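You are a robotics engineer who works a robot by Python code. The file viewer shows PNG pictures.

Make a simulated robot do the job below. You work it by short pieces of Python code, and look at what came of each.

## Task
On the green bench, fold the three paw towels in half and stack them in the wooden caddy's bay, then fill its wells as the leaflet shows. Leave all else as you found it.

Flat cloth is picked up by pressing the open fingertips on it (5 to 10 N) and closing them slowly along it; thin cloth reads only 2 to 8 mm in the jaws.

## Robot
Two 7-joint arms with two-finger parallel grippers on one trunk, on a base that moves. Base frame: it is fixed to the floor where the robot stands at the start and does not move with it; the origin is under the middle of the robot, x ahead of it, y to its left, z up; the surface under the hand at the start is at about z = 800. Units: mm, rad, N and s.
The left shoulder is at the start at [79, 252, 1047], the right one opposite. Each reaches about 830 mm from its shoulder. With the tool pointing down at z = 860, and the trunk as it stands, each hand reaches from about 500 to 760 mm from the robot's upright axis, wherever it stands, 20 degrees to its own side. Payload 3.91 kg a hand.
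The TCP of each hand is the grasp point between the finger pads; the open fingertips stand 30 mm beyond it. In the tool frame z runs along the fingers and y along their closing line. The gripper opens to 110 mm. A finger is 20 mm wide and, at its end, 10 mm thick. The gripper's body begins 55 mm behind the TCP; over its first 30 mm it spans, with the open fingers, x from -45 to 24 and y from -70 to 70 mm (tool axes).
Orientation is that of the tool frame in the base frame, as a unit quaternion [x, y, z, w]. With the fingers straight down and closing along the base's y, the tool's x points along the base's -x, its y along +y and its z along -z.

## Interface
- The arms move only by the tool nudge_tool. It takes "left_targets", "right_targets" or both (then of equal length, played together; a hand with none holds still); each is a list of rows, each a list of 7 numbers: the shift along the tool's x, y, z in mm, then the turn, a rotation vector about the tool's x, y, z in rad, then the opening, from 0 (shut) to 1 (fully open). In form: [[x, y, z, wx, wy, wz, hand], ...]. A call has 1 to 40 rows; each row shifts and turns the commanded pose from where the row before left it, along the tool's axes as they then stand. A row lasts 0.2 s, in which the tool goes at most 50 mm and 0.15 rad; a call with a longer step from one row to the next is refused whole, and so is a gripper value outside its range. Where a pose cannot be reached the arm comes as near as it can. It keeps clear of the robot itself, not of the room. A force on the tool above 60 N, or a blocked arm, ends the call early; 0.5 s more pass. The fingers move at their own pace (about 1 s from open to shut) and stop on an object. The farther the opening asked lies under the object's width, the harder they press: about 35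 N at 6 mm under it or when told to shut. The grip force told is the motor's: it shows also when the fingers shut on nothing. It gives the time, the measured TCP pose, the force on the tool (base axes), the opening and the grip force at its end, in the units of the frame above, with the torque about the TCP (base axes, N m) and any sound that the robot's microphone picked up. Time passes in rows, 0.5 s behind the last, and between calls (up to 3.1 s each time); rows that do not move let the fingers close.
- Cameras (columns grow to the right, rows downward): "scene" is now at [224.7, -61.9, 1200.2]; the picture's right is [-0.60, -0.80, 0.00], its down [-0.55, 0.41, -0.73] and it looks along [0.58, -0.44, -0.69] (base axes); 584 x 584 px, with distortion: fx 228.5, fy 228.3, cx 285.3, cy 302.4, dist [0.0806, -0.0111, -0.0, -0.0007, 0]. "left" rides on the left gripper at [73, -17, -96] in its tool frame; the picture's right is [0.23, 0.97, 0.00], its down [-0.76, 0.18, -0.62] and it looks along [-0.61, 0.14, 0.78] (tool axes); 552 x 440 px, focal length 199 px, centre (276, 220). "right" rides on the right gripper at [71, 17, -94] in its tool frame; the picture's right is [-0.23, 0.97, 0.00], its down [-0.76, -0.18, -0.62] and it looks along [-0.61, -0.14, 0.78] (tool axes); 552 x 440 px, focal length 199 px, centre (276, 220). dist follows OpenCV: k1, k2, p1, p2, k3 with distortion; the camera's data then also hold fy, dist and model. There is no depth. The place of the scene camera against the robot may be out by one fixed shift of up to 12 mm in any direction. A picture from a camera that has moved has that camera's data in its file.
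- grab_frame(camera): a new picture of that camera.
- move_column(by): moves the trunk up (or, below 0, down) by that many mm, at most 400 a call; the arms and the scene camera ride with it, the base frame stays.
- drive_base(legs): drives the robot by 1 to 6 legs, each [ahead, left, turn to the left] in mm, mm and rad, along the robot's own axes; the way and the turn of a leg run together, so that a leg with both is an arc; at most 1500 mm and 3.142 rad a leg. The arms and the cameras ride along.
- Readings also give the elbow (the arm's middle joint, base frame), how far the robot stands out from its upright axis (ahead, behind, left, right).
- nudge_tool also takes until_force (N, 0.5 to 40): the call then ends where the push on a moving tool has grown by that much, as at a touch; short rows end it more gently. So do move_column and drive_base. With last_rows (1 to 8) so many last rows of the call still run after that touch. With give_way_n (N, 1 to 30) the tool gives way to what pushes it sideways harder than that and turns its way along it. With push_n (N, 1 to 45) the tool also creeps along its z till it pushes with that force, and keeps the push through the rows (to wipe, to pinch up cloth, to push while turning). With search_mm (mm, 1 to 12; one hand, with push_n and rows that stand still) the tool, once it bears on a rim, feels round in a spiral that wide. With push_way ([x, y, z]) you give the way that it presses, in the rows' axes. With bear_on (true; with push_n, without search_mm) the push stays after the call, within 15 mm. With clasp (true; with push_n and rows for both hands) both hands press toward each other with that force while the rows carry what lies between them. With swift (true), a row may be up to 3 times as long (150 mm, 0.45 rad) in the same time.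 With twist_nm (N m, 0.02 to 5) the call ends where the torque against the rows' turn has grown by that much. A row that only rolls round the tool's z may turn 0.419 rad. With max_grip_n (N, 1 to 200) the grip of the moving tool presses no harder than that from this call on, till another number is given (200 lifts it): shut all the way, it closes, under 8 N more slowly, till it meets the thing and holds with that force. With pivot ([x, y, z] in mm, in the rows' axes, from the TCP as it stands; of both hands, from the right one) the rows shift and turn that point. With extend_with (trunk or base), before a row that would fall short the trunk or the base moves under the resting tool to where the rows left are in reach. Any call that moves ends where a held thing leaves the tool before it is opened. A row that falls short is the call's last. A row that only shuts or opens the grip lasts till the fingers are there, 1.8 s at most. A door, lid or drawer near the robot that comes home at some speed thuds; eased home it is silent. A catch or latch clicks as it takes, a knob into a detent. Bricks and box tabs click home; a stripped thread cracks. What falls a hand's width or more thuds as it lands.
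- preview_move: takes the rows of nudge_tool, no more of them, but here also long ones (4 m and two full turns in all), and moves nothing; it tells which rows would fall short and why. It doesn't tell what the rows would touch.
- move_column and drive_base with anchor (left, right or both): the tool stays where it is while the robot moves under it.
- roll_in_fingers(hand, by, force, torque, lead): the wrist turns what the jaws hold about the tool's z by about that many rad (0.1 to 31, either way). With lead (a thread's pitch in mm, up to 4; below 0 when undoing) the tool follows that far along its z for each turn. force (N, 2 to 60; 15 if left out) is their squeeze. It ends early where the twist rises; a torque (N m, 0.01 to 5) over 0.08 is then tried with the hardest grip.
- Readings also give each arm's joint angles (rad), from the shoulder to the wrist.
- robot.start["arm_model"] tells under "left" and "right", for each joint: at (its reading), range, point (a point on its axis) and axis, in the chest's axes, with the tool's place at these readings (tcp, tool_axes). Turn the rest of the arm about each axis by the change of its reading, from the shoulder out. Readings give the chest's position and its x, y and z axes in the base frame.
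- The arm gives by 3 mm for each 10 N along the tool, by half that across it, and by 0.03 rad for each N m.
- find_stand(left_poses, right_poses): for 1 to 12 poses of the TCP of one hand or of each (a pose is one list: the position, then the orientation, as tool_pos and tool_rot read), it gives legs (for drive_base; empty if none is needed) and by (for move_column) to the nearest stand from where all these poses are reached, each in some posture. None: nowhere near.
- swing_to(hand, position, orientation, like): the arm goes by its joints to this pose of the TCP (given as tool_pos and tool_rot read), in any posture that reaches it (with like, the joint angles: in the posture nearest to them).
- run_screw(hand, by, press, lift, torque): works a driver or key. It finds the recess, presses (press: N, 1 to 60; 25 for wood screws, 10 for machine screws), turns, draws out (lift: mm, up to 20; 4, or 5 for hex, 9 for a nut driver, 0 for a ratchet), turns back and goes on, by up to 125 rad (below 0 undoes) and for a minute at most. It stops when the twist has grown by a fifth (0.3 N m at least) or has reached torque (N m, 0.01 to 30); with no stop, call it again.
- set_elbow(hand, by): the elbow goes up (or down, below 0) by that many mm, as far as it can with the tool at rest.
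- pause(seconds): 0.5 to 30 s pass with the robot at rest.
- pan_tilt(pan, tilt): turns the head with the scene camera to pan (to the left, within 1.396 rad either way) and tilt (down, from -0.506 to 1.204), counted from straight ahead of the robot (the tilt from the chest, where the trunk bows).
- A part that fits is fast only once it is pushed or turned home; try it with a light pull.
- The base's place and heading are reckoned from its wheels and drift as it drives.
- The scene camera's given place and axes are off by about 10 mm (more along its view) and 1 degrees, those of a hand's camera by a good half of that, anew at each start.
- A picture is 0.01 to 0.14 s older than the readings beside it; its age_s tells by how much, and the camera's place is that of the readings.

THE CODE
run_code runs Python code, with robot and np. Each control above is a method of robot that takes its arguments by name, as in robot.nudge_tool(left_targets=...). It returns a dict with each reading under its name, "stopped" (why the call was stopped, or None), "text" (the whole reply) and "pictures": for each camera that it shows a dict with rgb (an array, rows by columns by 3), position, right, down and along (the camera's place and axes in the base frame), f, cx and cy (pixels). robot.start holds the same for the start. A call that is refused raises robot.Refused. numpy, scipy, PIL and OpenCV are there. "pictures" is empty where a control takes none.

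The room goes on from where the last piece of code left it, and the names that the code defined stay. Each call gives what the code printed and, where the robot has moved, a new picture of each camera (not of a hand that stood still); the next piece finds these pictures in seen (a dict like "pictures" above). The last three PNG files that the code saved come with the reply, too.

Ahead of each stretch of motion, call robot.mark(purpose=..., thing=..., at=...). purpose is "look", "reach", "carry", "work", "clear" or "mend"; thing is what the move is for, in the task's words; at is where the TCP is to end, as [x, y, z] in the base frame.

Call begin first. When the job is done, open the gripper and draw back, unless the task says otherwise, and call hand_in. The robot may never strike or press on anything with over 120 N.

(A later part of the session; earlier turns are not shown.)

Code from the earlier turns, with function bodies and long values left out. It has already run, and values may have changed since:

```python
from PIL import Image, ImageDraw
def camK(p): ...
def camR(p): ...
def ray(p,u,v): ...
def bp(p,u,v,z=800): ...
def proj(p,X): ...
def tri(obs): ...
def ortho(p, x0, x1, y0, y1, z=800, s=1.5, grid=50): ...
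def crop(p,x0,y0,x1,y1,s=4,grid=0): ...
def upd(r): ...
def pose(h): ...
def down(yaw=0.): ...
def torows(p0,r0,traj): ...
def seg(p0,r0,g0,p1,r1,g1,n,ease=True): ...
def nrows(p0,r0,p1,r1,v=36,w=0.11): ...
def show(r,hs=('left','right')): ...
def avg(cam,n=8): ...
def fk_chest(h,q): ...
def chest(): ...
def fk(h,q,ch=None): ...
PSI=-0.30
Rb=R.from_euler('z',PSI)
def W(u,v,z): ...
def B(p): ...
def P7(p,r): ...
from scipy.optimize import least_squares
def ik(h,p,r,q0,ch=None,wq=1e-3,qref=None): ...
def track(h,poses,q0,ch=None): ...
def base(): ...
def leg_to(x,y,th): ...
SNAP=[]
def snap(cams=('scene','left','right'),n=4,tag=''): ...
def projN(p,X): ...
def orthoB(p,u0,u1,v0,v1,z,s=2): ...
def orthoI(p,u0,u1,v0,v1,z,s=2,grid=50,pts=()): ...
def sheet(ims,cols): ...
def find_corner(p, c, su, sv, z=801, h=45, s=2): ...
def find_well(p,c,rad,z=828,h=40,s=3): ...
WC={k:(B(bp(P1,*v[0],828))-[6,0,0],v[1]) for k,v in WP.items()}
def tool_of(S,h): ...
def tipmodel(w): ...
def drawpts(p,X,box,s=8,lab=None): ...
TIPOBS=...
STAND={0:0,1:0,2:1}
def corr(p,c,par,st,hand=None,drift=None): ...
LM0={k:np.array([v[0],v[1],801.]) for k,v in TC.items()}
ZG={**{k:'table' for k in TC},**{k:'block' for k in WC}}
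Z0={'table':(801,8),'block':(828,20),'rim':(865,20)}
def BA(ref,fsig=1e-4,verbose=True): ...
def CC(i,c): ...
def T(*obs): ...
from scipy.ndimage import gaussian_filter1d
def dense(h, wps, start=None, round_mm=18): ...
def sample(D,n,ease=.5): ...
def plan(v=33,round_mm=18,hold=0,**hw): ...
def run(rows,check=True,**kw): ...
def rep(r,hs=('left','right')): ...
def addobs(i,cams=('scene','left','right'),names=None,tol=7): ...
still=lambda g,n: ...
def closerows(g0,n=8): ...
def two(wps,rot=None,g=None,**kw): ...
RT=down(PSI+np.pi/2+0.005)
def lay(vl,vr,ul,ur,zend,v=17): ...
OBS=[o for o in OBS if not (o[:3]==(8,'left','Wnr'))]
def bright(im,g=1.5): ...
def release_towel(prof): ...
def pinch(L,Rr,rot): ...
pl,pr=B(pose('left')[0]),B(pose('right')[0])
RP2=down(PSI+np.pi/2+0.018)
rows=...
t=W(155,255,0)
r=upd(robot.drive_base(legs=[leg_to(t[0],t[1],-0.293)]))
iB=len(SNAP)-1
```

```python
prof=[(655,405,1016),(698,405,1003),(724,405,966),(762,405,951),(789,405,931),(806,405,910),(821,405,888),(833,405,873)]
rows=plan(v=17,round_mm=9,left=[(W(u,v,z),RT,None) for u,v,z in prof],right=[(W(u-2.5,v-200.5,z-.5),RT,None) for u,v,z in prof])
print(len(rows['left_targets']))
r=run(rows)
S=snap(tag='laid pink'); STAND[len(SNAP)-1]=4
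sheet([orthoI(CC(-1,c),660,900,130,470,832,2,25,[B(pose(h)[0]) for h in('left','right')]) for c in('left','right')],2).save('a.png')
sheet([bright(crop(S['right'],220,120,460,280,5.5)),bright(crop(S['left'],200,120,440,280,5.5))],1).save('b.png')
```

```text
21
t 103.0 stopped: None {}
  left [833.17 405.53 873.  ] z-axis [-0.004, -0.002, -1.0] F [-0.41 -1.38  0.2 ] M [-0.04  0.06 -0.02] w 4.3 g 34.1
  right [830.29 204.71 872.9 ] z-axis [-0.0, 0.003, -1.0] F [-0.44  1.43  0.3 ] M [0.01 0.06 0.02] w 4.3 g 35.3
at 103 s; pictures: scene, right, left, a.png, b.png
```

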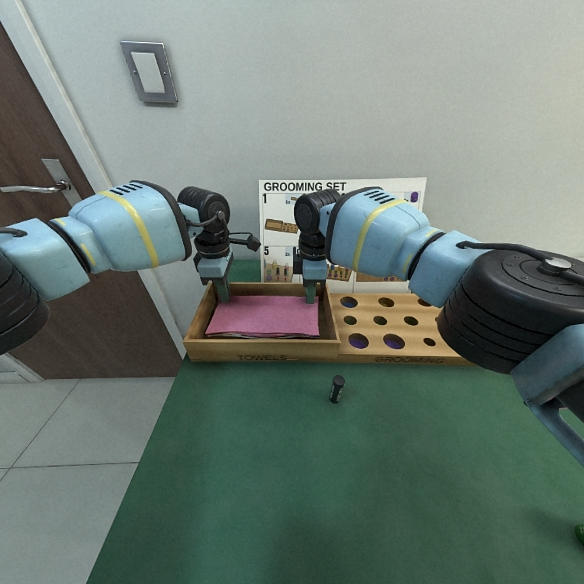

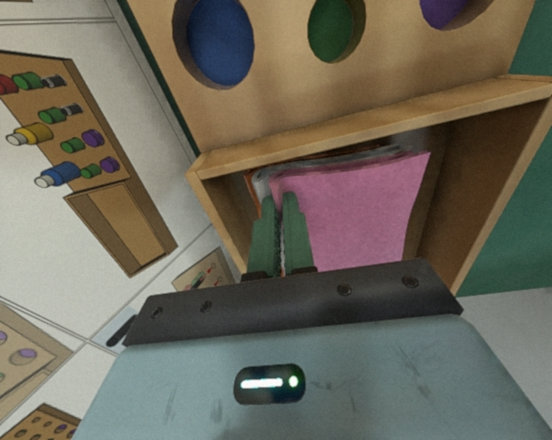

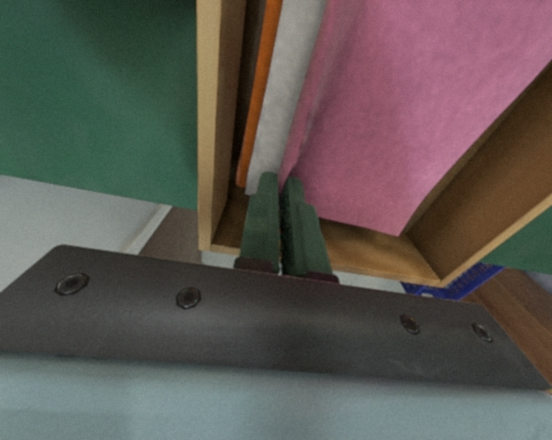

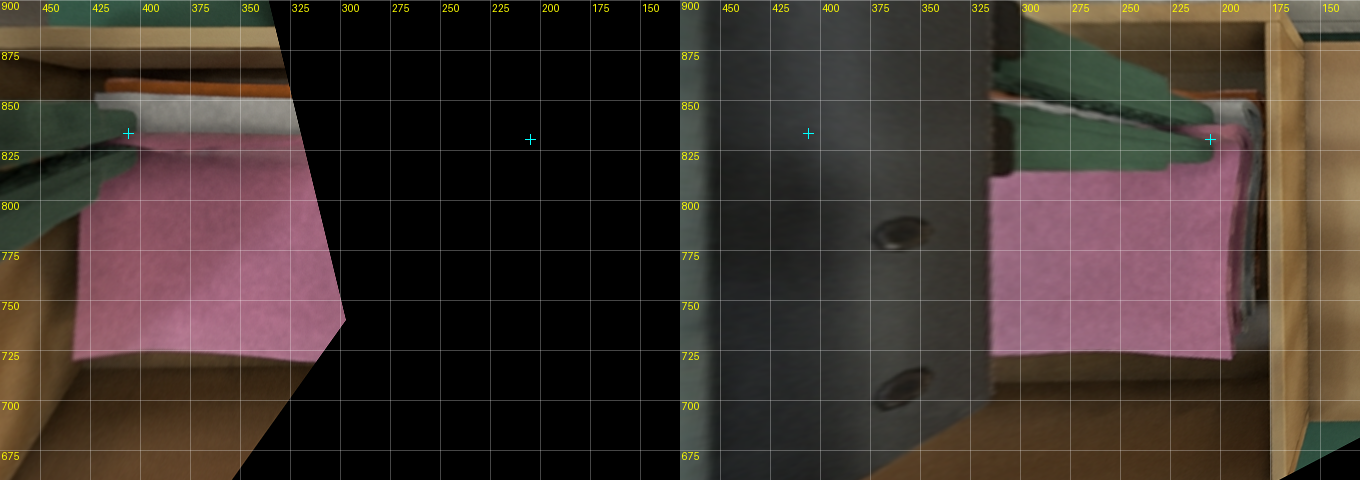

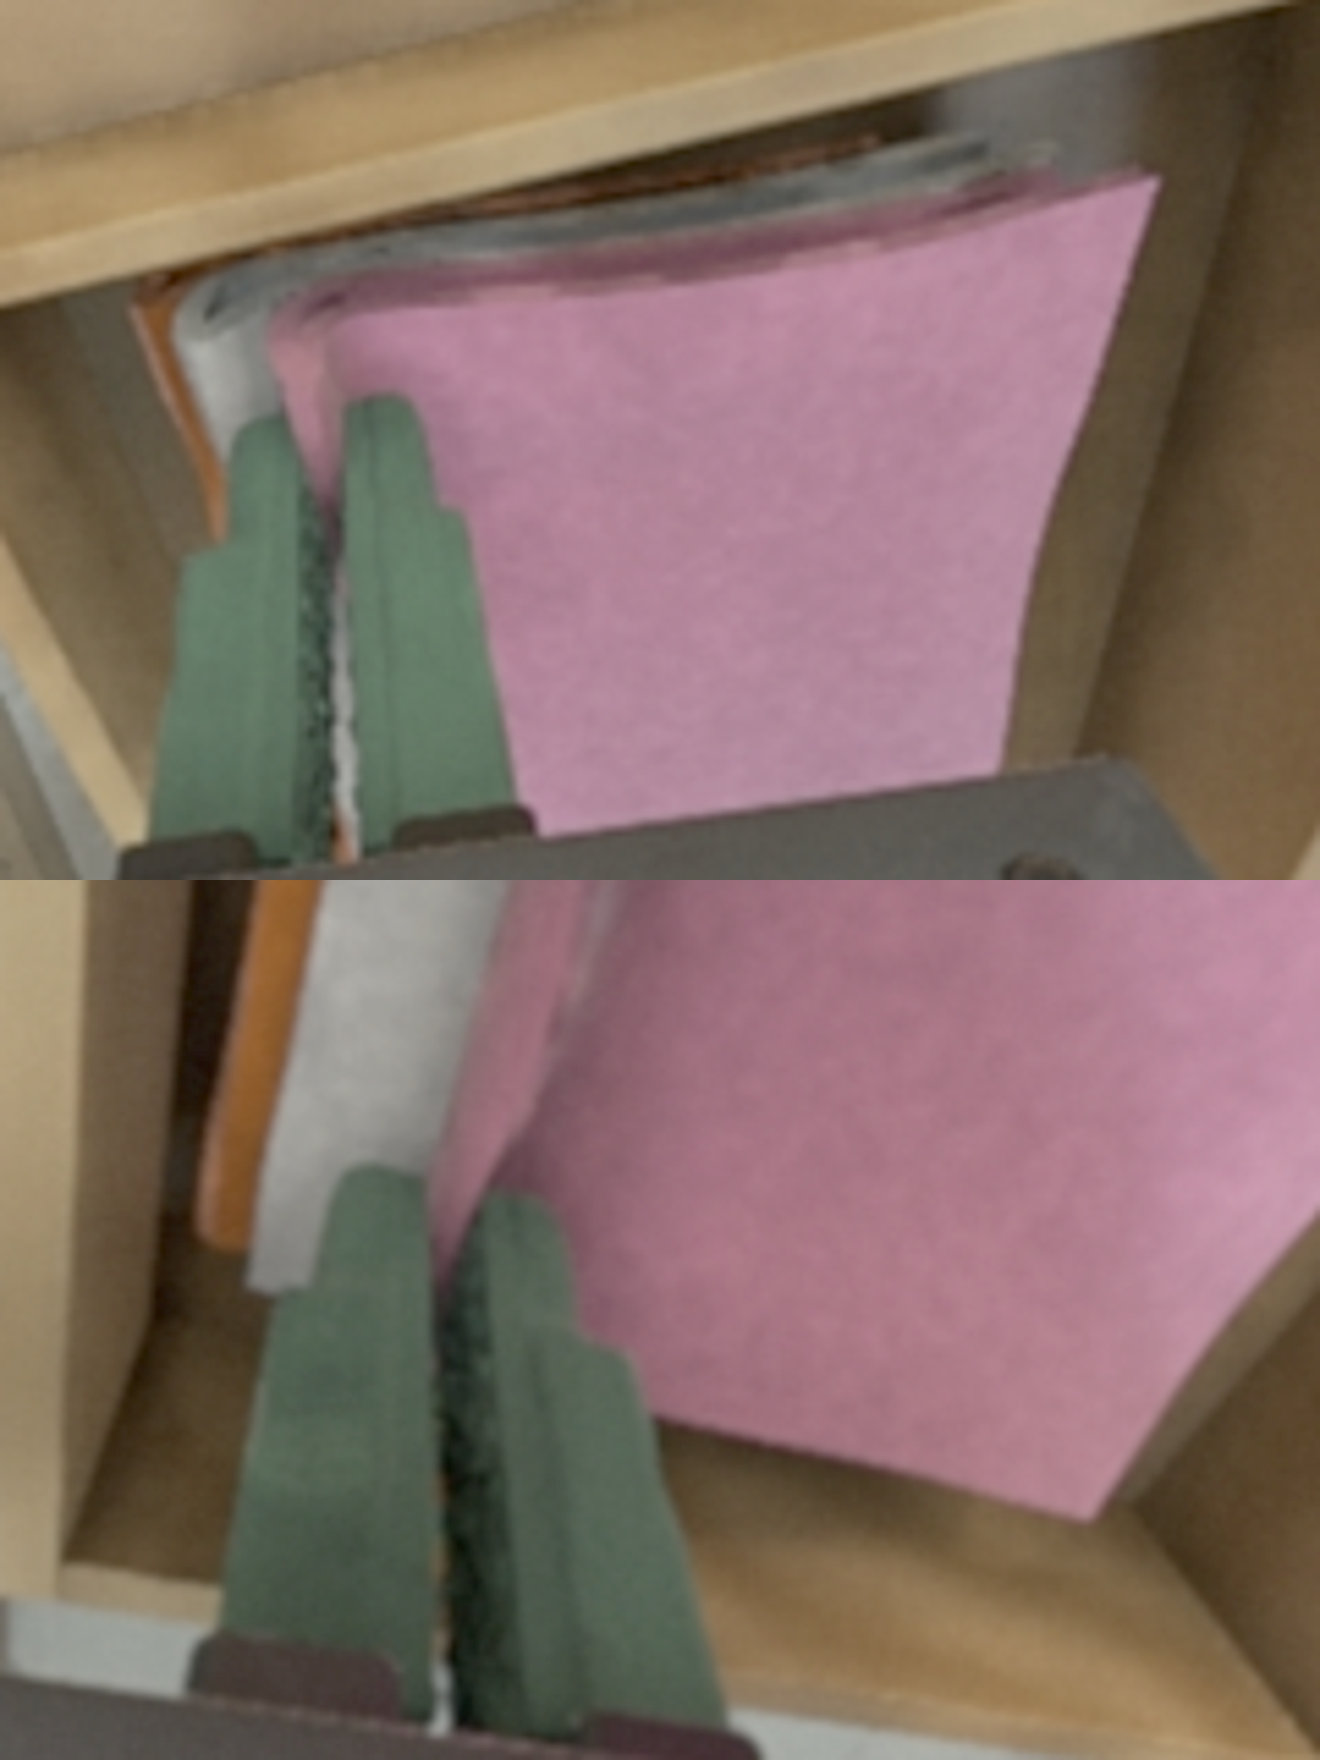

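```python
robot.mark(purpose='clear',thing='pink paw towel',at=list(W(730,304,990)))
r=run(release_towel(((0,2,0),(1,3,.15),(2,4,.15),(3,6,.15),(3,13,.15),(3,29,.15),(1,52,.15),(-10,76,.2),(-35,96,.3),(-70,110,.35),(-100,116,.4))))
S=snap(tag='released pink'); STAND[len(SNAP)-1]=4
sheet([orthoI(CC(-1,c),660,900,130,470,836,2,25) for c in('left','right','scene')],2).save('a.png')
```

```text
t 105.7 stopped: None {}
  left [733.15 405.37 988.8 ] z-axis [0.008, 0.007, -1.0] F [ 0.03 -0.1  -0.3 ] M [ 0.01 -0.01  0.  ] w 44.1 g 0.1
  right [731.06 204.69 988.2 ] z-axis [-0.002, -0.003, -1.0] F [-0.23 -0.28 -0.1 ] M [ 0.04 -0.03  0.  ] w 44.1 g 0.1
at 106 s; pictures: scene, right, left, a.png
```

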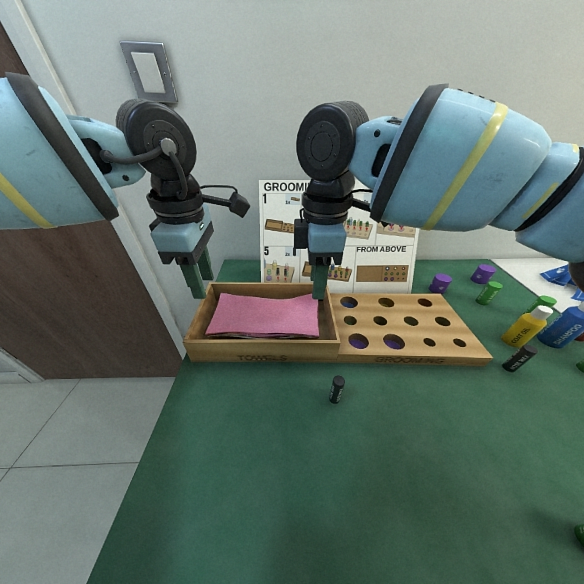

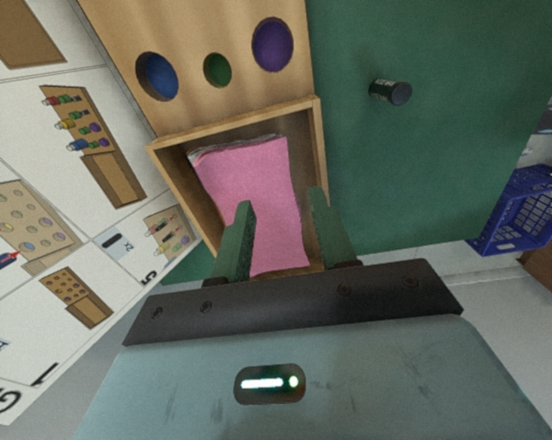

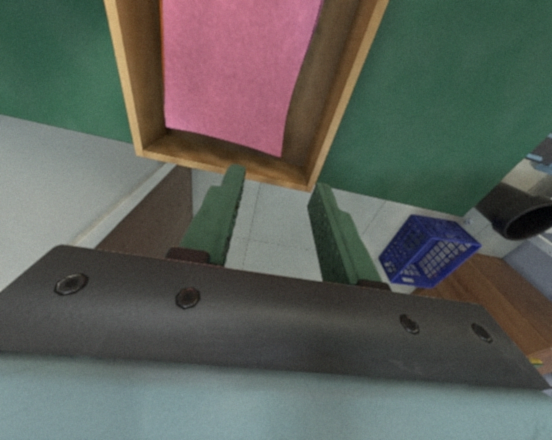

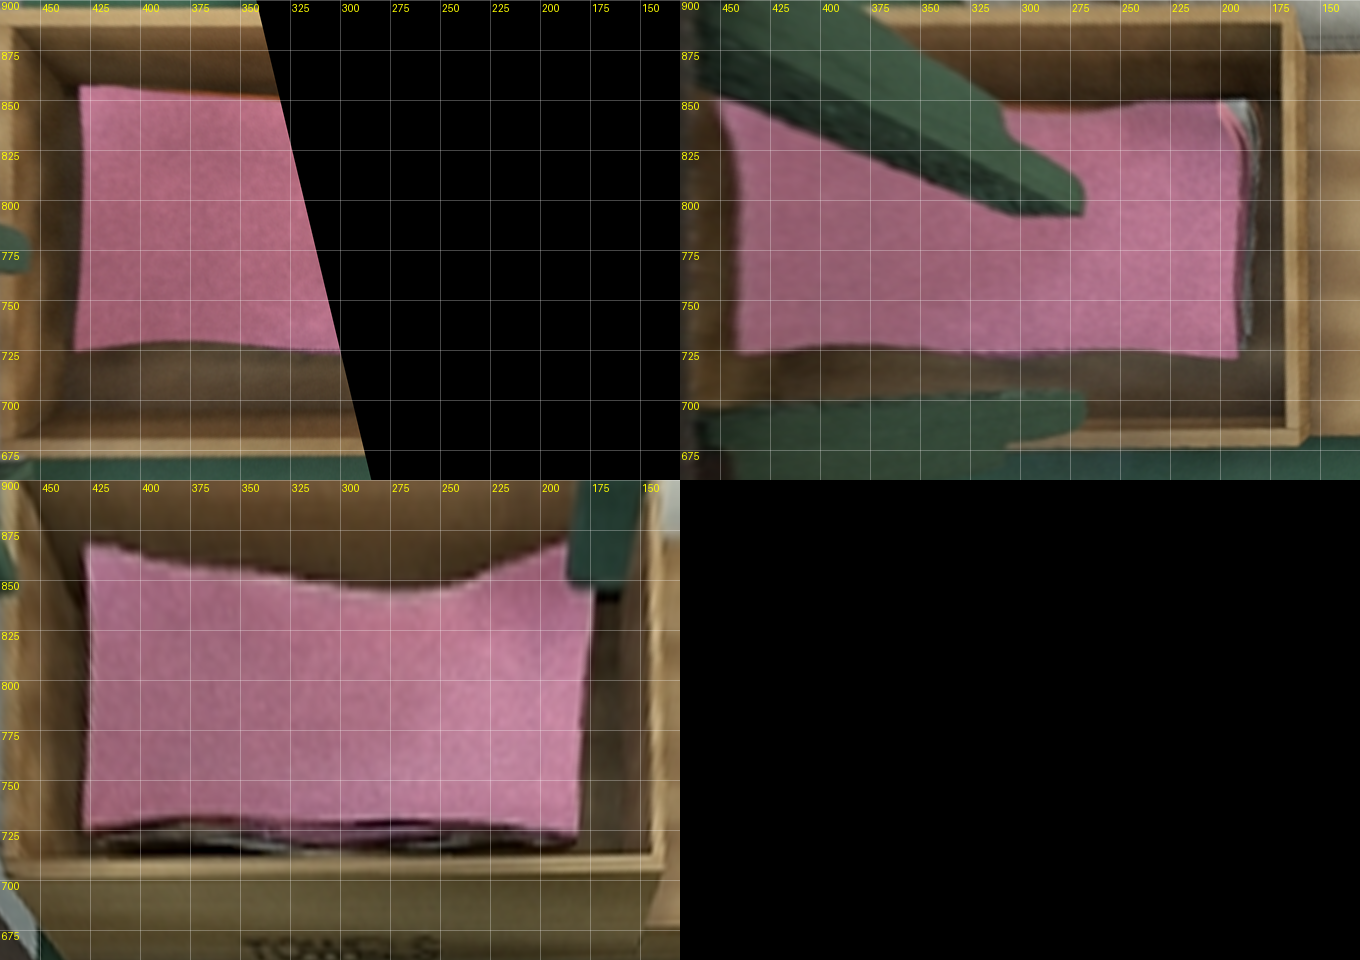

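```python
OBS=[o for o in OBS if not (o[:3]==(0,'left','Wfr'))]
for i in (12,13,16,22,23): pass
print([(i,S['tag']) for i,S in enumerate(SNAP)])
addobs(10,('right',),names=list(WC),tol=14); addobs(16,('right',),names=list(WC),tol=14); addobs(23,('right','scene'),names=list(WC),tol=14); addobs(7,('right','left'),names=list(WC)+['Pfl','Pnl'],tol=14); addobs(20,('right','left'),names=list(WC),tol=14)
def BA2(ref=1,verbose=True,hs=0.6):
    idx={};x0=[];sig=[]
    def add(n,v,s_): idx[n]=slice(len(x0),len(x0)+len(v)); x0.extend(v); sig.extend(s_)
    add('scene',[0]*7,[6,6,14,.015,.015,.015,1e-4]); add('shift',[0]*3,[7]*3)
    for h in('left','right'): add(h,[0]*7,[4,4,10,.01,.01,.01,.002]); add('q'+h,[0]*7,[.005]*7); add('t'+h,[0]*3,[1.5]*3)
    used=sorted({(o[0],o[1]) for o in OBS if o[1]!='scene'}|{(t[0],t[2]) for t in TIPOBS})
    J={k:jac(SNAP[k[0]]['st'],k[1]) for k in used}
    for k in used: add(('e',)+k,[0]*6,[hs]*3+[.002]*3)
    for s_ in set(STAND.values()): add(('d',s_),[0]*3,[1e-3,1e-3,1e-6] if s_==ref else [5,5,.01])
    for g,(z,sz) in Z0.items(): add(g,[z],[sz])
    names=sorted({o[2] for o in OBS})
    for k in names: add(k,list(LM0[k][:2]) if k in ZG else list(LM0[k]),[200]*(2 if k in ZG else 3))
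    x0=np.array(x0,float);sig=np.array(sig,float); groups={}
    for o in OBS: groups.setdefault((o[0],o[1]),[]).append(o)
    def unpack(y):
        x=x0+y*sig; par={k:x[v] for k,v in idx.items()}
        for k in used: par[k]=J[k]@np.r_[par['q'+k[1]],par['t'+k[1]]]+par[('e',)+k]
        return par,{k:(np.r_[par[k],par[ZG[k]]] if k in ZG else par[k]) for k in names}
    def f(y,det=False):
        par,L=unpack(y); res=[];lab=[]
        for (i,c),os_ in groups.items():
            q=corr(SNAP[i][c],c,par,SNAP[i]['st'],par.get((i,c)),par[('d',STAND[i])])
            res.append(((projN(q,Rb.apply([L[o[2]] for o in os_]))-[o[3] for o in os_])/.4).ravel()); lab+=[o[:3] for o in os_]
        for i,c,h,pt,px in TIPOBS:
            q=corr(SNAP[i][c],c,par,SNAP[i]['st']); t,rr=tool_of(SNAP[i],h); X=t+rr.apply(pt)
            if c=='scene': X=X+par[(i,h)][:3]
            res.append((projN(q,X)[0]-px)/(1.5 if c=='scene' else .6)); lab.append((i,c,h,pt))
        res=np.concatenate(res)
        if det: return res.reshape(-1,2),lab
        res=np.sign(res)*np.sqrt(2*(np.sqrt(1+res**2)-1)+1e-12)
        return np.r_[res,y]
    s_=least_squares(f,np.zeros(len(x0)),max_nfev=25)
    par,L=unpack(s_.x); res,lab=f(s_.x,True)
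    if verbose:
        print('cost',s_.cost,'rms',np.sqrt((res**2).mean()),len(res))
        for a,l in zip(res,lab):
            if np.abs(a).max()>3: print('  out',l,a)
        for k in('scene','left','right'): print(k,par[k][:3],par[k][3:]*1000)
        for h in('left','right'): print('q',par['q'+h]*1000,par['t'+h])
        print('shift',par['shift'],[(g,par[g]) for g in Z0])
        for k in used: print(k,B(par[k][:3]),B(par[k][3:])*1000,'| e',par[('e',)+k][:3],par[('e',)+k][3:]*1000)
        for s_ in sorted(set(STAND.values())): print('d',s_,par[('d',s_)][:2],par[('d',s_)][2]*1000)
    return par,L
def jac(st,h,q=None):
    ch=(np.array(st['chest position']),np.array(st['chest axes']).T)
    p,Rm,pts,axs=fk(h,st[h+'_joint angles'] if q is None else q,ch)
    return np.c_[np.r_[np.cross(axs,p-pts).T,axs.T],np.r_[ch[1],np.zeros((3,3))]]
import time; t0=time.time()
PAR2,LM2=BA2(); print(time.time()-t0)
for k in WC: print(k,LM2[k])
```

```text
[(0, 'start'), (1, 'leaflet'), (2, 'drive1'), (3, 'swing'), (4, 'pre orange'), (5, 'pinched orange'), (6, 'pinched orange'), (7, 'lifted orange'), (8, 'at bay 1'), (9, 'laid orange'), (10, 'released orange'), (11, 'pre white'), (12, 'pinched white'), (13, 'lifted white'), (14, 'laid white'), (15, 'relaid white'), (16, 'released white'), (17, 'at pink'), (18, 'pre pink'), (19, 'pinched pink'), (20, 'lifted pink'), (21, 'at bay 2'), (22, 'laid pink'), (23, 'released pink')]
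10 right b [-0.8   9.62] 
10 right g1 [-0.32  9.89] 
16 right b [-2.71  9.15] 
16 right g1 [-2.13  9.17] 
16 right p1 [-1.86  8.96] 
23 right b [-1.22 11.21] 
23 right g1 [-0.87 11.24] 
23 right p1 [-0.53 11.31] 
23 scene b [ 1.09 -0.49] 
23 scene y [ 0.66 -0.21] 
23 scene r [0.32 0.09] 
23 scene g1 [1.17 0.1 ] 
23 scene g2 [1.46 0.21] 
23 scene g3 [ 0.9  -0.03] 
23 scene g4 [0.89 0.28] 
23 scene p1 [1.28 0.27] 
23 scene p2 [1.25 0.26] 
23 scene k1 [0.86 0.21] 
23 scene k2 [1.06 0.21] 
7 right b [-3.02  8.37] 
7 right y [-2.56  8.69] 
7 right r [-3.55  9.  ] 
7 right g1 [-2.88  8.74] 
7 right g2 [-2.64  8.48] 
7 right g3 [-3.08  8.38] 
7 right g4 [-2.99  8.8 ] 
7 right p1 [-2.87  8.64] 
7 right p2 [-2.66  8.38] 
7 right k1 [-2.53  8.38] 
7 right k2 [-2.34  8.44] 
7 right Pfl [-2.68  8.94] 
7 right Pnl [-0.93  8.21] 
7 left g1 [1.71 3.36] 
7 left p1 [1.11 3.8 ] 
20 right r [-4.    8.77] 
20 right g4 [-3.98  8.75] 
20 right k2 [-4.04  8.45] 
20 left b [3.84 6.55] 
20 left y [2.84 4.94] 
20 left r [1.4  3.24] 
20 left g1 [2.43 7.09] 
20 left g2 [2.12 5.42] 
20 left g3 [1.17 3.86] 
20 left g4 [0.61 3.14] 
20 left p1 [1.57 6.92] 
20 left p2 [0.98 5.12] 
20 left k1 [0.52 3.87] 
20 left k2 [0.15 3.  ] 
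cost 77.76227020970556 rms 0.5471640583347096 240
  out (1, 'left', 'left', (-10, -55, 30)) [-0.05  3.61]
  out (1, 'left', 'left', (-10, 55, 30)) [-3.24  0.67]
scene [ -9.43   5.33 -23.37] [ -4.66 -13.13 -11.28  -0.01]
left [-0.9   1.25 14.95] [-1.96  1.02 -0.91 -1.  ]
right [ -3.92  -6.91 -13.01] [ 2.7  -2.13 -4.61 -0.57]
q [ 2.56 11.47 -2.25  1.53  3.26 -2.85 -1.48] [-0.37  1.23 -0.58]
q [ 4.87  5.87  1.3  -4.    1.29 -3.72 -1.83] [ 0.13 -1.15  0.19]
shift [ 6.97 -0.56  2.92] [('table', array([802.72])), ('block', array([826.53])), ('rim', array([865.]))]
(0, 'left') [0.4  6.44 1.48] [-2.4  -2.11  8.9 ] | e [0.24 1.21 0.18] [ 2.4  -1.56  0.78]
(0, 'right') [ 0.06 -1.27  3.81] [-1.25 -5.16 -1.9 ] | e [0.19 0.75 0.08] [ 1.89 -0.39  0.34]
(1, 'left') [-2.87  5.01 -0.04] [-5.49 -2.06  7.65] | e [-0.03  0.48 -0.  ] [0.15 0.04 0.19]
(2, 'left') [-1.54  5.1   0.  ] [-7.77  0.27  6.74] | e [-0.38  0.05  0.04] [-1.51  1.09 -0.72]
(2, 'right') [-0.6  -2.17  3.88] [-4.62 -4.22 -3.01] | e [-0.13 -0.16  0.14] [-0.   -0.1  -0.78]
(3, 'right') [ 2.08 -3.72  2.98] [ 0.15 -4.3  -7.29] | e [ 0.09 -0.1   0.16] [-0.62 -0.58 -0.18]
(4, 'left') [ 0.24  4.08 -0.43] [-3.82  2.75  8.72] | e [-0.47 -0.48 -0.68] [-0.19  1.05 -0.6 ]
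(4, 'right') [ 2.96 -3.98  2.25] [-1.89 -4.1  -8.89] | e [-0.05 -0.09 -0.1 ] [ 0.11  0.08 -0.87]
(7, 'left') [0.42 4.33 0.54] [-6.71  1.13  7.6 ] | e [-0.12 -0.38 -0.05] [-0.77  0.33 -0.57]
(7, 'right') [ 1.73 -4.02  3.15] [ 0.68 -3.54 -6.06] | e [-0.03 -0.18  0.16] [-0.46 -0.21  0.79]
(8, 'left') [0.22 4.71 0.73] [-5.84  1.43  8.68] | e [-0.13  0.01  0.14] [0.18 0.43 0.52]
(8, 'right') [ 1.95 -3.74  3.23] [ 1.42 -3.77 -6.95] | e [0.2  0.02 0.23] [ 0.13 -0.65 -0.09]
(10, 'right') [ 1.61 -5.41  3.29] [ 0.48 -1.32 -7.79] | e [-0.48 -0.25 -0.15] [-0.13  0.72 -0.21]
(16, 'right') [ 2.11 -4.51  3.24] [ 0.5  -2.73 -7.75] | e [ 0.07 -0.06  0.02] [-0.15 -0.18 -0.42]
(17, 'left') [0.72 5.13 0.76] [-6.04 -0.86  8.07] | e [ 0.37 -0.52  0.25] [-0.94 -0.64 -0.28]
(17, 'right') [ 1.82 -4.36  2.51] [ 0.94 -2.85 -6.82] | e [-0.21  0.17 -0.71] [ 0.21 -0.43  0.5 ]
(20, 'left') [0.59 4.76 0.72] [-5.36  0.72  8.64] | e [-0.   -0.    0.08] [-0.11 -0.19  0.43]
(20, 'right') [ 1.62 -3.74  2.93] [ 1.32 -3.18 -6.5 ] | e [0.01 0.09 0.05] [ 0.3  -0.18  0.39]
(21, 'right') [ 1.77 -3.93  3.06] [ 0.69 -3.52 -6.04] | e [ 0.14 -0.12  0.18] [-0.37 -0.32  0.85]
(23, 'right') [ 2.12 -4.84  3.33] [ 0.62 -2.07 -7.33] | e [-0.04 -0.17 -0.05] [-0.23  0.13 -0.06]
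d 0 [-1.68 -0.98] 0.4879252191405781
d 1 [0. 0.] -1.1863901362757476e-07
d 2 [0.57 1.85] 2.0224913166530047
d 3 [ 1.44 -2.67] -0.8461735879355565
d 4 [-0.68  0.1 ] 2.278373625891372
12.164339303970337
b [846.96  98.32 826.53]
y [848.74   3.04 826.53]
r [849.48 -92.06 826.53]
g1 [780.45 107.71 826.53]
g2 [781.3   37.37 826.53]
g3 [782.24 -32.76 826.53]
g4 [ 783.18 -102.98  826.53]
p1 [718.47 101.78 826.53]
p2 [719.36  26.54 826.53]
k1 [720.27 -46.49 826.53]
k2 [ 720.9  -106.64  826.53]
at 106 s; pictures: none, as the robot has not moved
```

```python
PAR,LM=PAR2,LM2
def hoff(st,h,q=None): return jac(st,h,q)@np.r_[PAR['q'+h],PAR['t'+h]]
def CC(i,c):
    i=i%len(SNAP); S=SNAP[i]; hd=None
    if c!='scene': hd=PAR.get((i,c)) if (i,c) in PAR else hoff(S['st'],c)
    return corr(S[c],c,PAR,S['st'],hd,PAR.get(('d',STAND.get(i,-1))))
crop(SNAP[17]['right'],30,75,300,280,5,10).save('a.png')
crop(SNAP[18]['scene'],255,245,375,355,9,10).save('b.png')
crop(SNAP[2]['scene'],285,280,415,380,9,10).save('c.png')
```

```text
at 106 s; pictures: a.png, b.png, c.png
```

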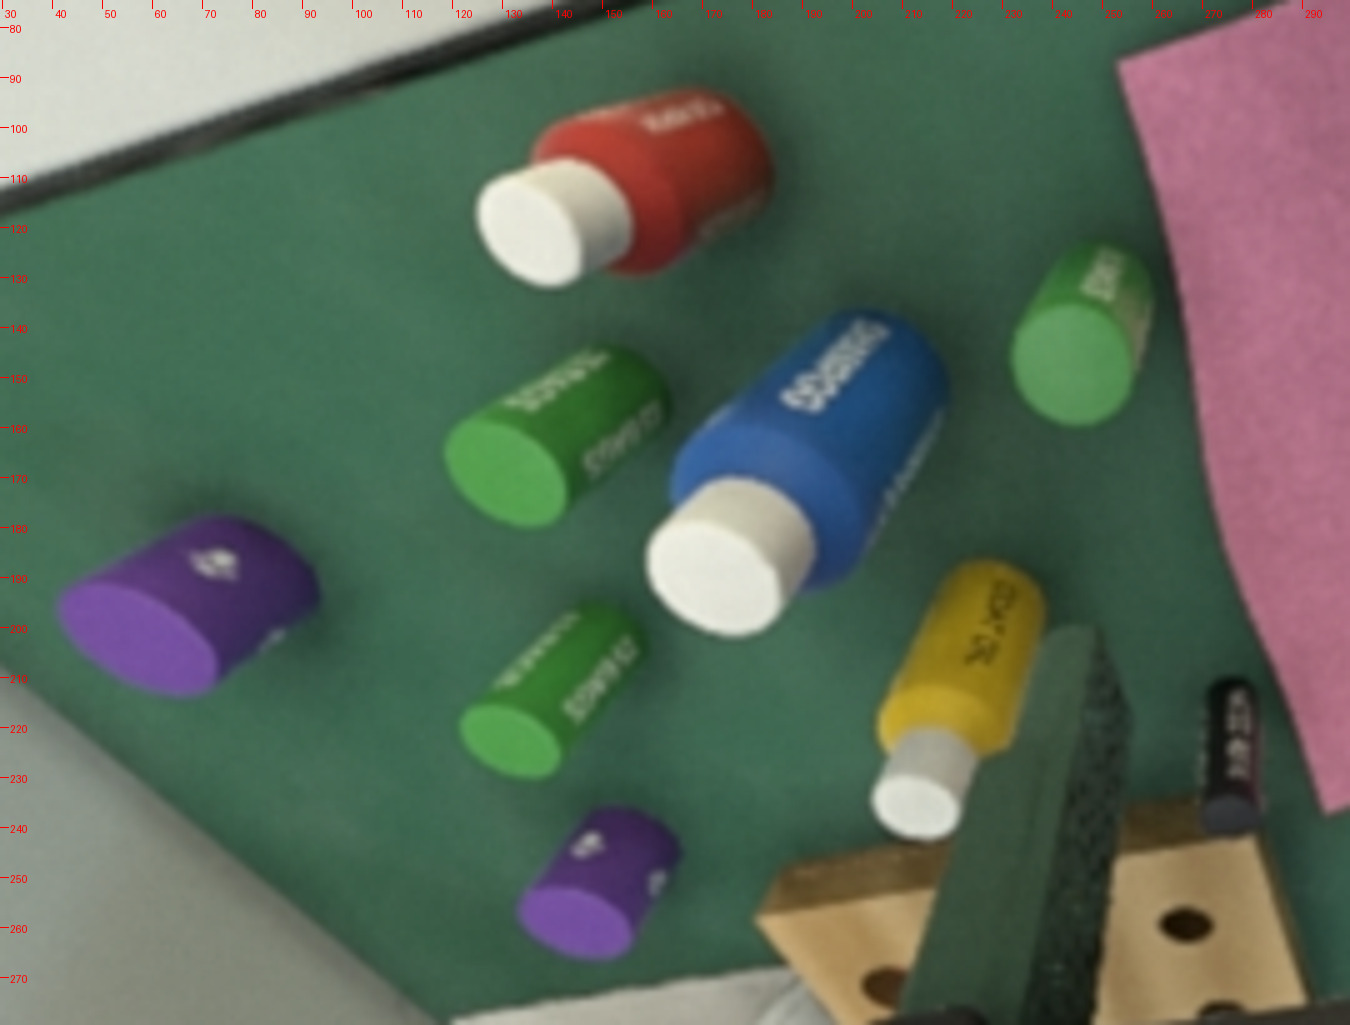

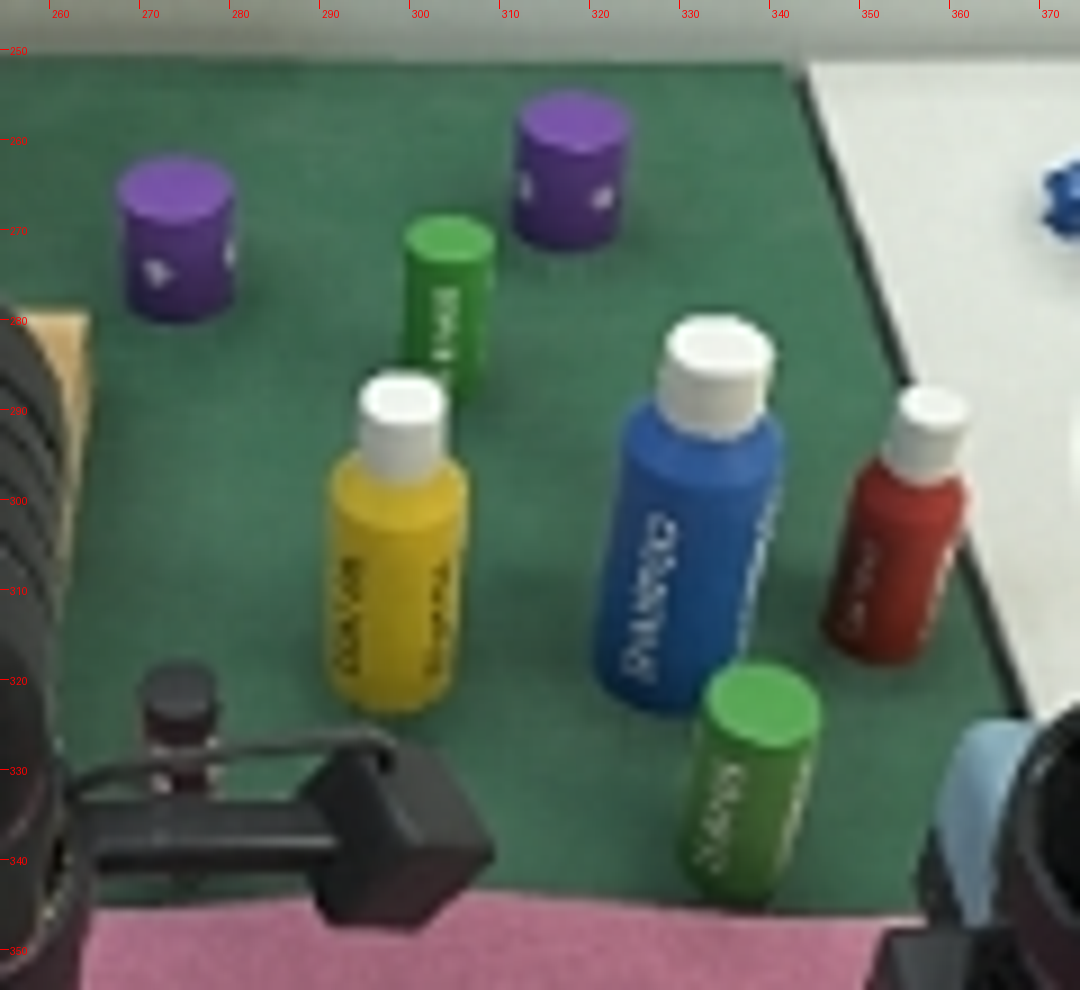

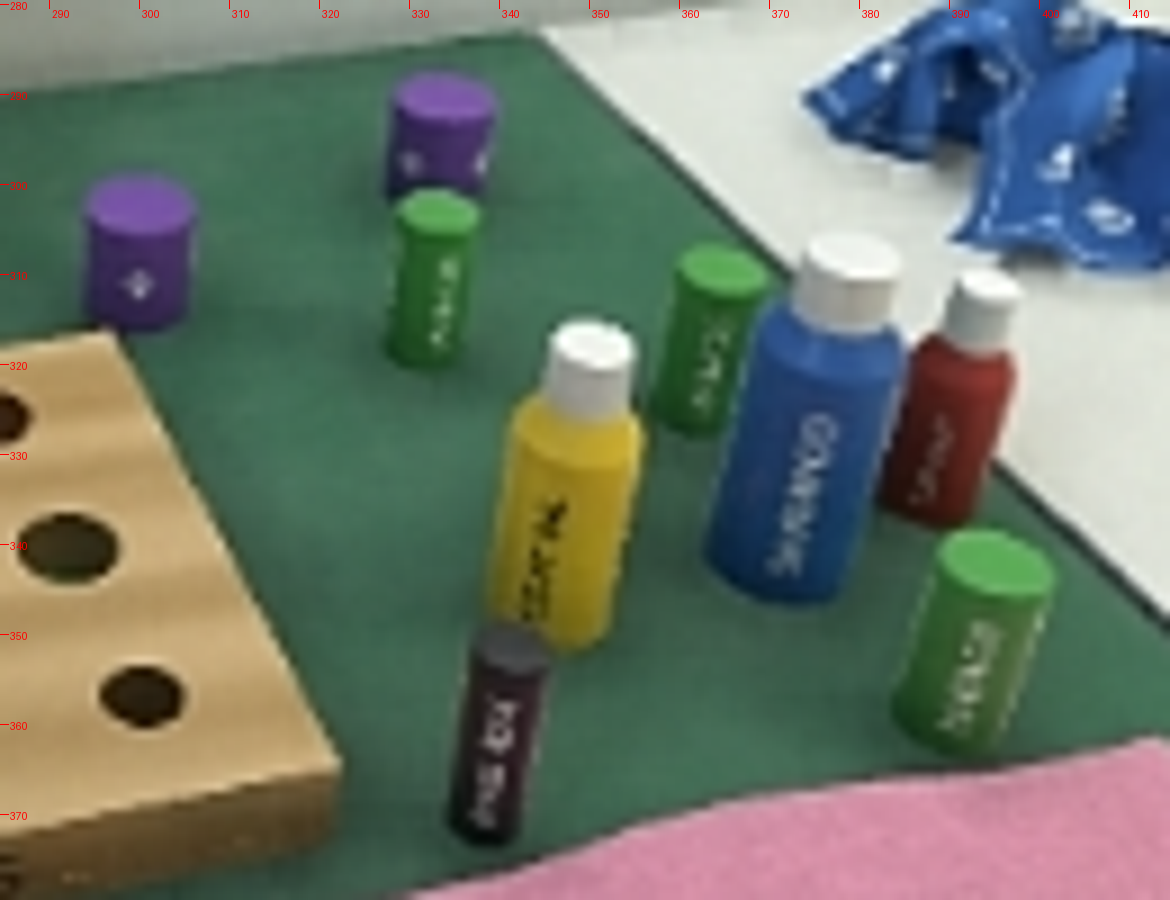

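```python
A=lambda x,y:(17,'right',30+x/5-.5,75+y/5-.5)
Bb=lambda x,y:(18,'scene',255+x/9-.5,245+y/9-.5)
Cc=lambda x,y:(2,'scene',285+x/9-.5,280+y/9-.5)
tops={'red':[A(528,229),Bb(934,406),Cc(987,287)],'blue':[A(713,578),Bb(720,344),Cc(852,258)],'yellow':[A(917,806),Bb(403,396),Cc(593,345)],
'gA':[A(1073,363),Bb(763,705),Cc(996,562)],'gB':[A(506,473),Cc(722,269)],'gC':[A(510,741),Bb(450,239),Cc(438,212)],
'pA':[A(575,922),Bb(176,187),Cc(139,204)],'pB':[A(137,645),Bb(574,121),Cc(444,96)],'kA':[A(1230,815),Bb(180,688),Cc(511,647)],
'gD':[(18,'scene',210.5,452.5),(7,'right',371,85),(2,'scene',371,494)],'kB':[(8,'scene',362,381),(16,'right',371.5,101),(2,'scene',162.5,426.5)]}
IT={}
for k,o in tops.items():
    X,e=T(*o); IT[k]=X; print(k,X,e)
RAD={'red':14,'blue':20,'yellow':17,'gA':14,'gB':14,'gC':14,'gD':14,'pA':20,'pB':20,'kA':9,'kB':9}
def circ(c,r_,z,n=48):
    a=np.linspace(0,2*np.pi,n+1); return Rb.apply(np.stack([c[0]+r_*np.cos(a),c[1]+r_*np.sin(a),np.full(n+1,z)],1))
def overlay(p,box,s,curves,g=1.0):
    im=bright(crop(p,*box,s),g); D=ImageDraw.Draw(im)
    for cv in curves:
        a=(projN(p,cv)-box[:2]+.5)*s
        for x,y in a: D.ellipse([x-.8,y-.8,x+.8,y+.8],fill=(0,255,255))
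    return im
cur=[circ(IT[k],RAD[k],801.5) for k in IT]+[circ(IT[k],RAD[k]*(0.68 if k in('red','blue','yellow') else 1),IT[k][2]) for k in IT]
overlay(CC(17,'right'),(30,75,300,280),5,cur).save('a.png')
for k in WC:
    print(k,[np.round(find_well(CC(i,c),LM[k],WC[k][1],z=LM[k][2]),1) for i,c in((7,'right'),(20,'left'),(21,'right'),(23,'right'),(17,'left')) if find_well(CC(i,c),LM[k],WC[k][1],z=LM[k][2]) is not None])
```

```text
red [ 774.89 -386.73  879.92] [0.63 0.34 0.49]
blue [ 758.98 -324.06  910.69] [0.43 0.64 0.35]
yellow [ 754.36 -245.09  896.3 ] [0.68 0.44 0.35]
gA [ 687.5  -333.04  856.45] [0.58 0.62 1.08]
gB [ 833.07 -338.45  855.82] [0.69 0.69]
gC [ 889.09 -263.76  855.34] [0.22 0.28 0.29]
pA [ 940.96 -172.67  840.3 ] [0.45 0.27 0.52]
pB [ 988.89 -312.18  840.95] [0.44 1.02 0.59]
kA [ 683.77 -191.46  860.55] [0.74 0.33 0.41]
gD [ 443.12 -117.96  849.84] [0.96 0.71 1.44]
kB [602.42 165.81 856.83] [0.54 0.57 0.56]
b [array([846.8,  98. ,  21.2]), array([847. ,  98. ,  21.2]), array([846.7,  98.2,  21.5]), array([847. ,  98.4,  21.9]), array([846.9,  98.1,  21.2])]
y [array([849.2,   3.2,  18.1]), array([848.9,   3.4,  18.3]), array([849.7,   2.7,  17.9]), array([848.6,   3.3,  18.5])]
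r [array([849.5, -92. ,  15.7]), array([849.5, -92. ,  15.7]), array([849.4, -92. ,  16. ])]
g1 [array([780.4, 107.6,  14.7]), array([780.4, 107.7,  14.5]), array([780.3, 107.5,  14.7]), array([780.4, 107.7,  15. ])]
g2 [array([781.2,  37.1,  14.6]), array([781.3,  37.2,  14.5]), array([781.2,  37.4,  14.8]), array([781.5,  37.5,  14.6])]
g3 [array([782.1, -32.9,  14.5]), array([782.2, -33. ,  14.5]), array([782.1, -32.6,  14.9]), array([782.3, -32.8,  14.7])]
g4 [array([ 783.1, -103. ,   14.6]), array([ 783.1, -103. ,   14.7]), array([ 783.1, -102.9,   14.8])]
p1 [array([718.4, 101.8,  20.4]), array([718.7, 101.9,  20.2]), array([718.6, 101.7,  20.6]), array([718.4, 101.8,  20.5])]
p2 [array([719.3,  26.5,  20.5]), array([719.4,  26.5,  20.3]), array([719.4,  26.6,  20.8])]
k1 [array([720.3, -46.5,  11. ]), array([720.3, -46.5,  10.8]), array([720.2, -46.4,  10.9]), array([720.3, -46.6,  10.9])]
k2 [array([ 720.9, -106.7,   11. ]), array([ 720.8, -106.6,   10.8]), array([ 720.8, -106.7,   11. ])]
at 106 s; pictures: a.png
```

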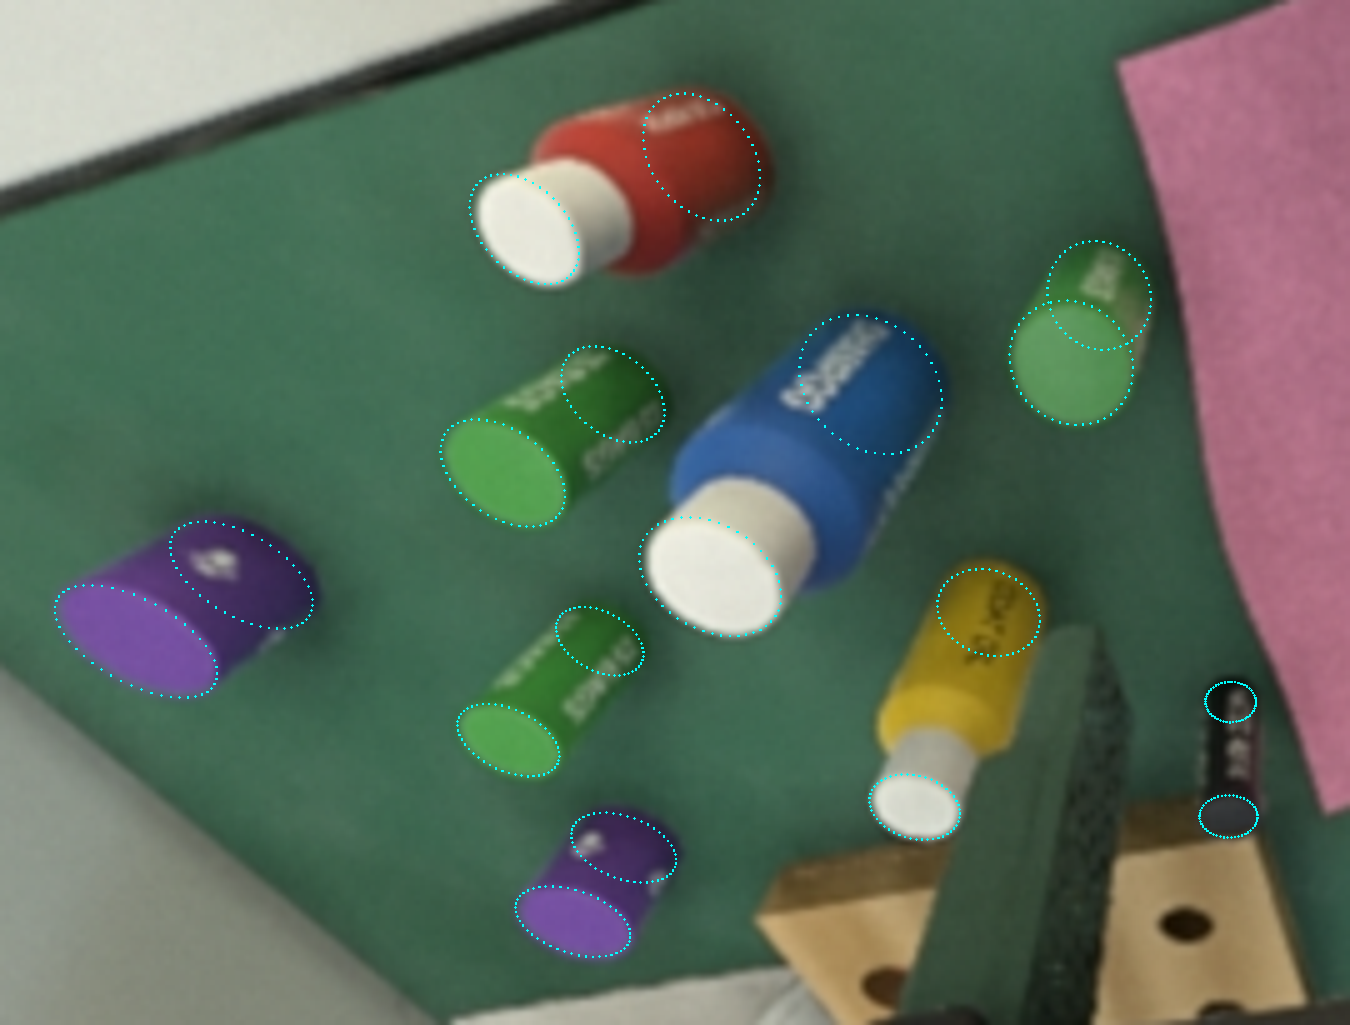

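```python
from scipy.ndimage import map_coordinates
def edge_find(p,px,nrm,rng=3.0,thr=5):
    img=p.get('rgbf',p['rgb']).astype('f4'); H,Wd=img.shape[:2]
    s_=np.arange(-rng-1,rng+1.01,.25); tg=np.stack([-nrm[:,1],nrm[:,0]],1); prof=0
    for t in(-.8,0,.8):
        q=px[:,None]+s_[None,:,None]*nrm[:,None]+t*tg[:,None]
        prof=prof+np.stack([map_coordinates(img[...,c],[q[...,1],q[...,0]],order=1,mode='nearest') for c in range(3)],-1)/3
    g=np.linalg.norm(gaussian_filter1d(prof,2.2,axis=1,order=1),axis=2)*4
    gi=g[:,4:-4]; k=gi.argmax(1)+4; ar=np.arange(len(px)); a,b,c=g[ar,k-1],g[ar,k],g[ar,k+1]
    off=s_[k]+.25*.5*(a-c)/np.minimum(a-2*b+c,-1e-6)
    ok=(b>thr)&(b>=a)&(b>=c)&(px[:,0]>4)&(px[:,0]<Wd-5)&(px[:,1]>4)&(px[:,1]<H-5)
    return px+off[:,None]*nrm,ok
def arc(c,r_,z,a): return np.stack([c[0]+r_*np.cos(a),c[1]+r_*np.sin(a),np.full(len(a),z)],1)
def outline(cam,u,v,r_,z0,z1,rt,zt,top=True,bottom=True,sides=True):
    # points (bench frame) and their tangents on the visible outline of an upright cylinder
    d=cam[:2]-[u,v]; a0=np.arctan2(d[1],d[0]); da=np.arccos(min(1,r_/np.linalg.norm(d))); P=[];Tn=[]
    def addarc(rr,z,a): P.append(arc((u,v),rr,z,a)); Tn.append(np.stack([-np.sin(a),np.cos(a),0*a],1))
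    if top: addarc(rt,zt,a0+np.pi+np.linspace(-1.4,1.4,14)); addarc(rt,zt,a0+np.linspace(-1.3,1.3,10))
    if bottom: addarc(r_,z0,a0+np.linspace(-da*.9,da*.9,12))
    if sides:
        for sg in(-1,1):
            zz=np.linspace(z0+3,z1-3,10); P.append(np.stack([np.full(10,u+r_*np.cos(a0+sg*da)),np.full(10,v+r_*np.sin(a0+sg*da)),zz],1)); Tn.append(np.tile([0,0,1.],(10,1)))
    return np.concatenate(P),np.concatenate(Tn)
def fit_edges(views,model,x0,sig,rngs=(3,2,1.5),fs=.35,masks=None):
    x=np.array(x0,float); x0=x.copy(); sig=np.array(sig,float)
    for rng in rngs:
        M=[]
        for j,p in enumerate(views):
            P,Tn=model(x,p); px=projN(p,Rb.apply(P)); t=projN(p,Rb.apply(P+Tn*.2))-px; t/=np.linalg.norm(t,axis=1)[:,None]+1e-9; n=np.stack([t[:,1],-t[:,0]],1)
            e,ok=edge_find(p,px,n,rng*p.get('rs',1))
            if p.get('mask') is not None:
                ii=np.clip(np.round(px).astype(int),0,[p['mask'].shape[1]-1,p['mask'].shape[0]-1]); ok&=~p['mask'][ii[:,1],ii[:,0]]
            M.append((e,n,ok))
        def f(y,raw=False):
            xx=x0+y*sig; rs=np.concatenate([(((projN(p,Rb.apply(model(xx,p)[0]))-e)*n).sum(1))[ok] for p,(e,n,ok) in zip(views,M)])/fs
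            if raw: return rs*fs
            return np.r_[np.sign(rs)*np.sqrt(np.log1p(rs**2)+1e-12),y]
        s_=least_squares(f,(x-x0)/sig); x=x0+s_.x*sig
    rs=f(s_.x,True); cov=np.linalg.inv(s_.jac.T@s_.jac)
    return x,dict(n=len(rs),inl=int((np.abs(rs)<.6).sum()),med=float(np.median(np.abs(rs))) if len(rs) else 9,sd=np.sqrt(np.diag(cov))*sig,M=M)
ZT=800.
SH={'red':(14.5,858,9),'blue':(20,882,13),'yellow':(17,868,11),'g':(13.5,None,None),'p':(19.3,None,None),'k':(9.4,None,None)}
def shape(k): return SH[k] if k in SH else SH[k[0]]
def itemmodel(k):
    r0,z1,rt=shape(k)
    return lambda x,p: outline(B(p['position']),x[0],x[1],x[2],x[4],z1 or x[3],x[5] if rt else x[2],x[3])
VIEWS={'red':[(17,'right'),(20,'right'),(18,'scene'),(0,'right')],'blue':[(17,'right'),(20,'right'),(18,'scene'),(2,'scene'),(0,'right')],'yellow':[(17,'right'),(20,'right'),(18,'scene'),(2,'scene'),(7,'right')],
'gA':[(17,'right'),(20,'right'),(18,'scene'),(2,'scene'),(18,'right')],'gB':[(17,'right'),(20,'right'),(2,'scene'),(18,'right')],'gC':[(17,'right'),(20,'right'),(18,'scene'),(2,'scene'),(23,'scene')],
'pA':[(17,'right'),(20,'right'),(18,'scene'),(2,'scene'),(7,'right'),(23,'scene')],'pB':[(17,'right'),(20,'right'),(18,'scene'),(23,'scene')],'kA':[(17,'right'),(20,'left'),(7,'right'),(3,'right'),(2,'scene')],
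'gD':[(3,'right'),(4,'right'),(7,'right'),(17,'left'),(18,'scene'),(2,'scene')],'kB':[(10,'right'),(16,'right'),(23,'right'),(11,'right'),(23,'scene'),(2,'left')]}
FIT={}
for k,vs in VIEWS.items():
    r0,z1,rt=shape(k); x,inf=fit_edges([CC(*a) for a in vs],itemmodel(k),[IT[k][0],IT[k][1],r0,IT[k][2],ZT,rt or 1],[3,3,1.5,4,2,1.5],rngs=(2.5,1.5,1.2)); FIT[k]=x
    print(k,x,inf['n'],inf['inl'],round(inf['med'],2),inf['sd'][:2])
overlay(CC(22,'right'),(140,0,400,130),5,[circ(LM[k],r_,z) for k,r_ in(('b',21.3),('g1',14.7)) for z in(826.5,806)]).save('a.png')
```

```text
red [ 773.66 -386.48   15.03  880.85  798.65    9.17] 220 189 0.22 [0.23 0.06]
blue [ 757.7  -324.22   21.02  911.69  799.14   12.9 ] 263 235 0.18 [0.14 0.08]
yellow [ 753.99 -245.     18.3   896.33  799.01   11.09] 253 245 0.15 [0.09 0.06]
gA [ 687.18 -333.04   13.79  856.6   797.77    1.  ] 256 204 0.26 [0.09 0.08]
gB [ 832.1  -338.16   13.61  856.19  796.99    1.  ] 175 142 0.24 [0.23 0.1 ]
gC [ 888.13 -263.86   13.7   855.94  797.26    1.  ] 252 227 0.15 [0.16 0.09]
pA [ 939.73 -172.67   19.48  840.83  797.29    1.  ] 303 282 0.16 [0.16 0.08]
pB [ 988.11 -312.81   19.55  840.65  796.98    1.  ] 222 199 0.15 [0.21 0.08]
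kA [ 683.45 -190.89    9.33  862.02  797.51    1.  ] 260 198 0.26 [0.1  0.05]
gD [ 442.57 -116.22   14.4   854.52  800.14    1.  ] 283 219 0.28 [0.05 0.04]
kB [602.88 167.25   9.5  862.04 797.99   1.  ] 289 218 0.29 [0.04 0.04]
at 106 s; pictures: a.png
```

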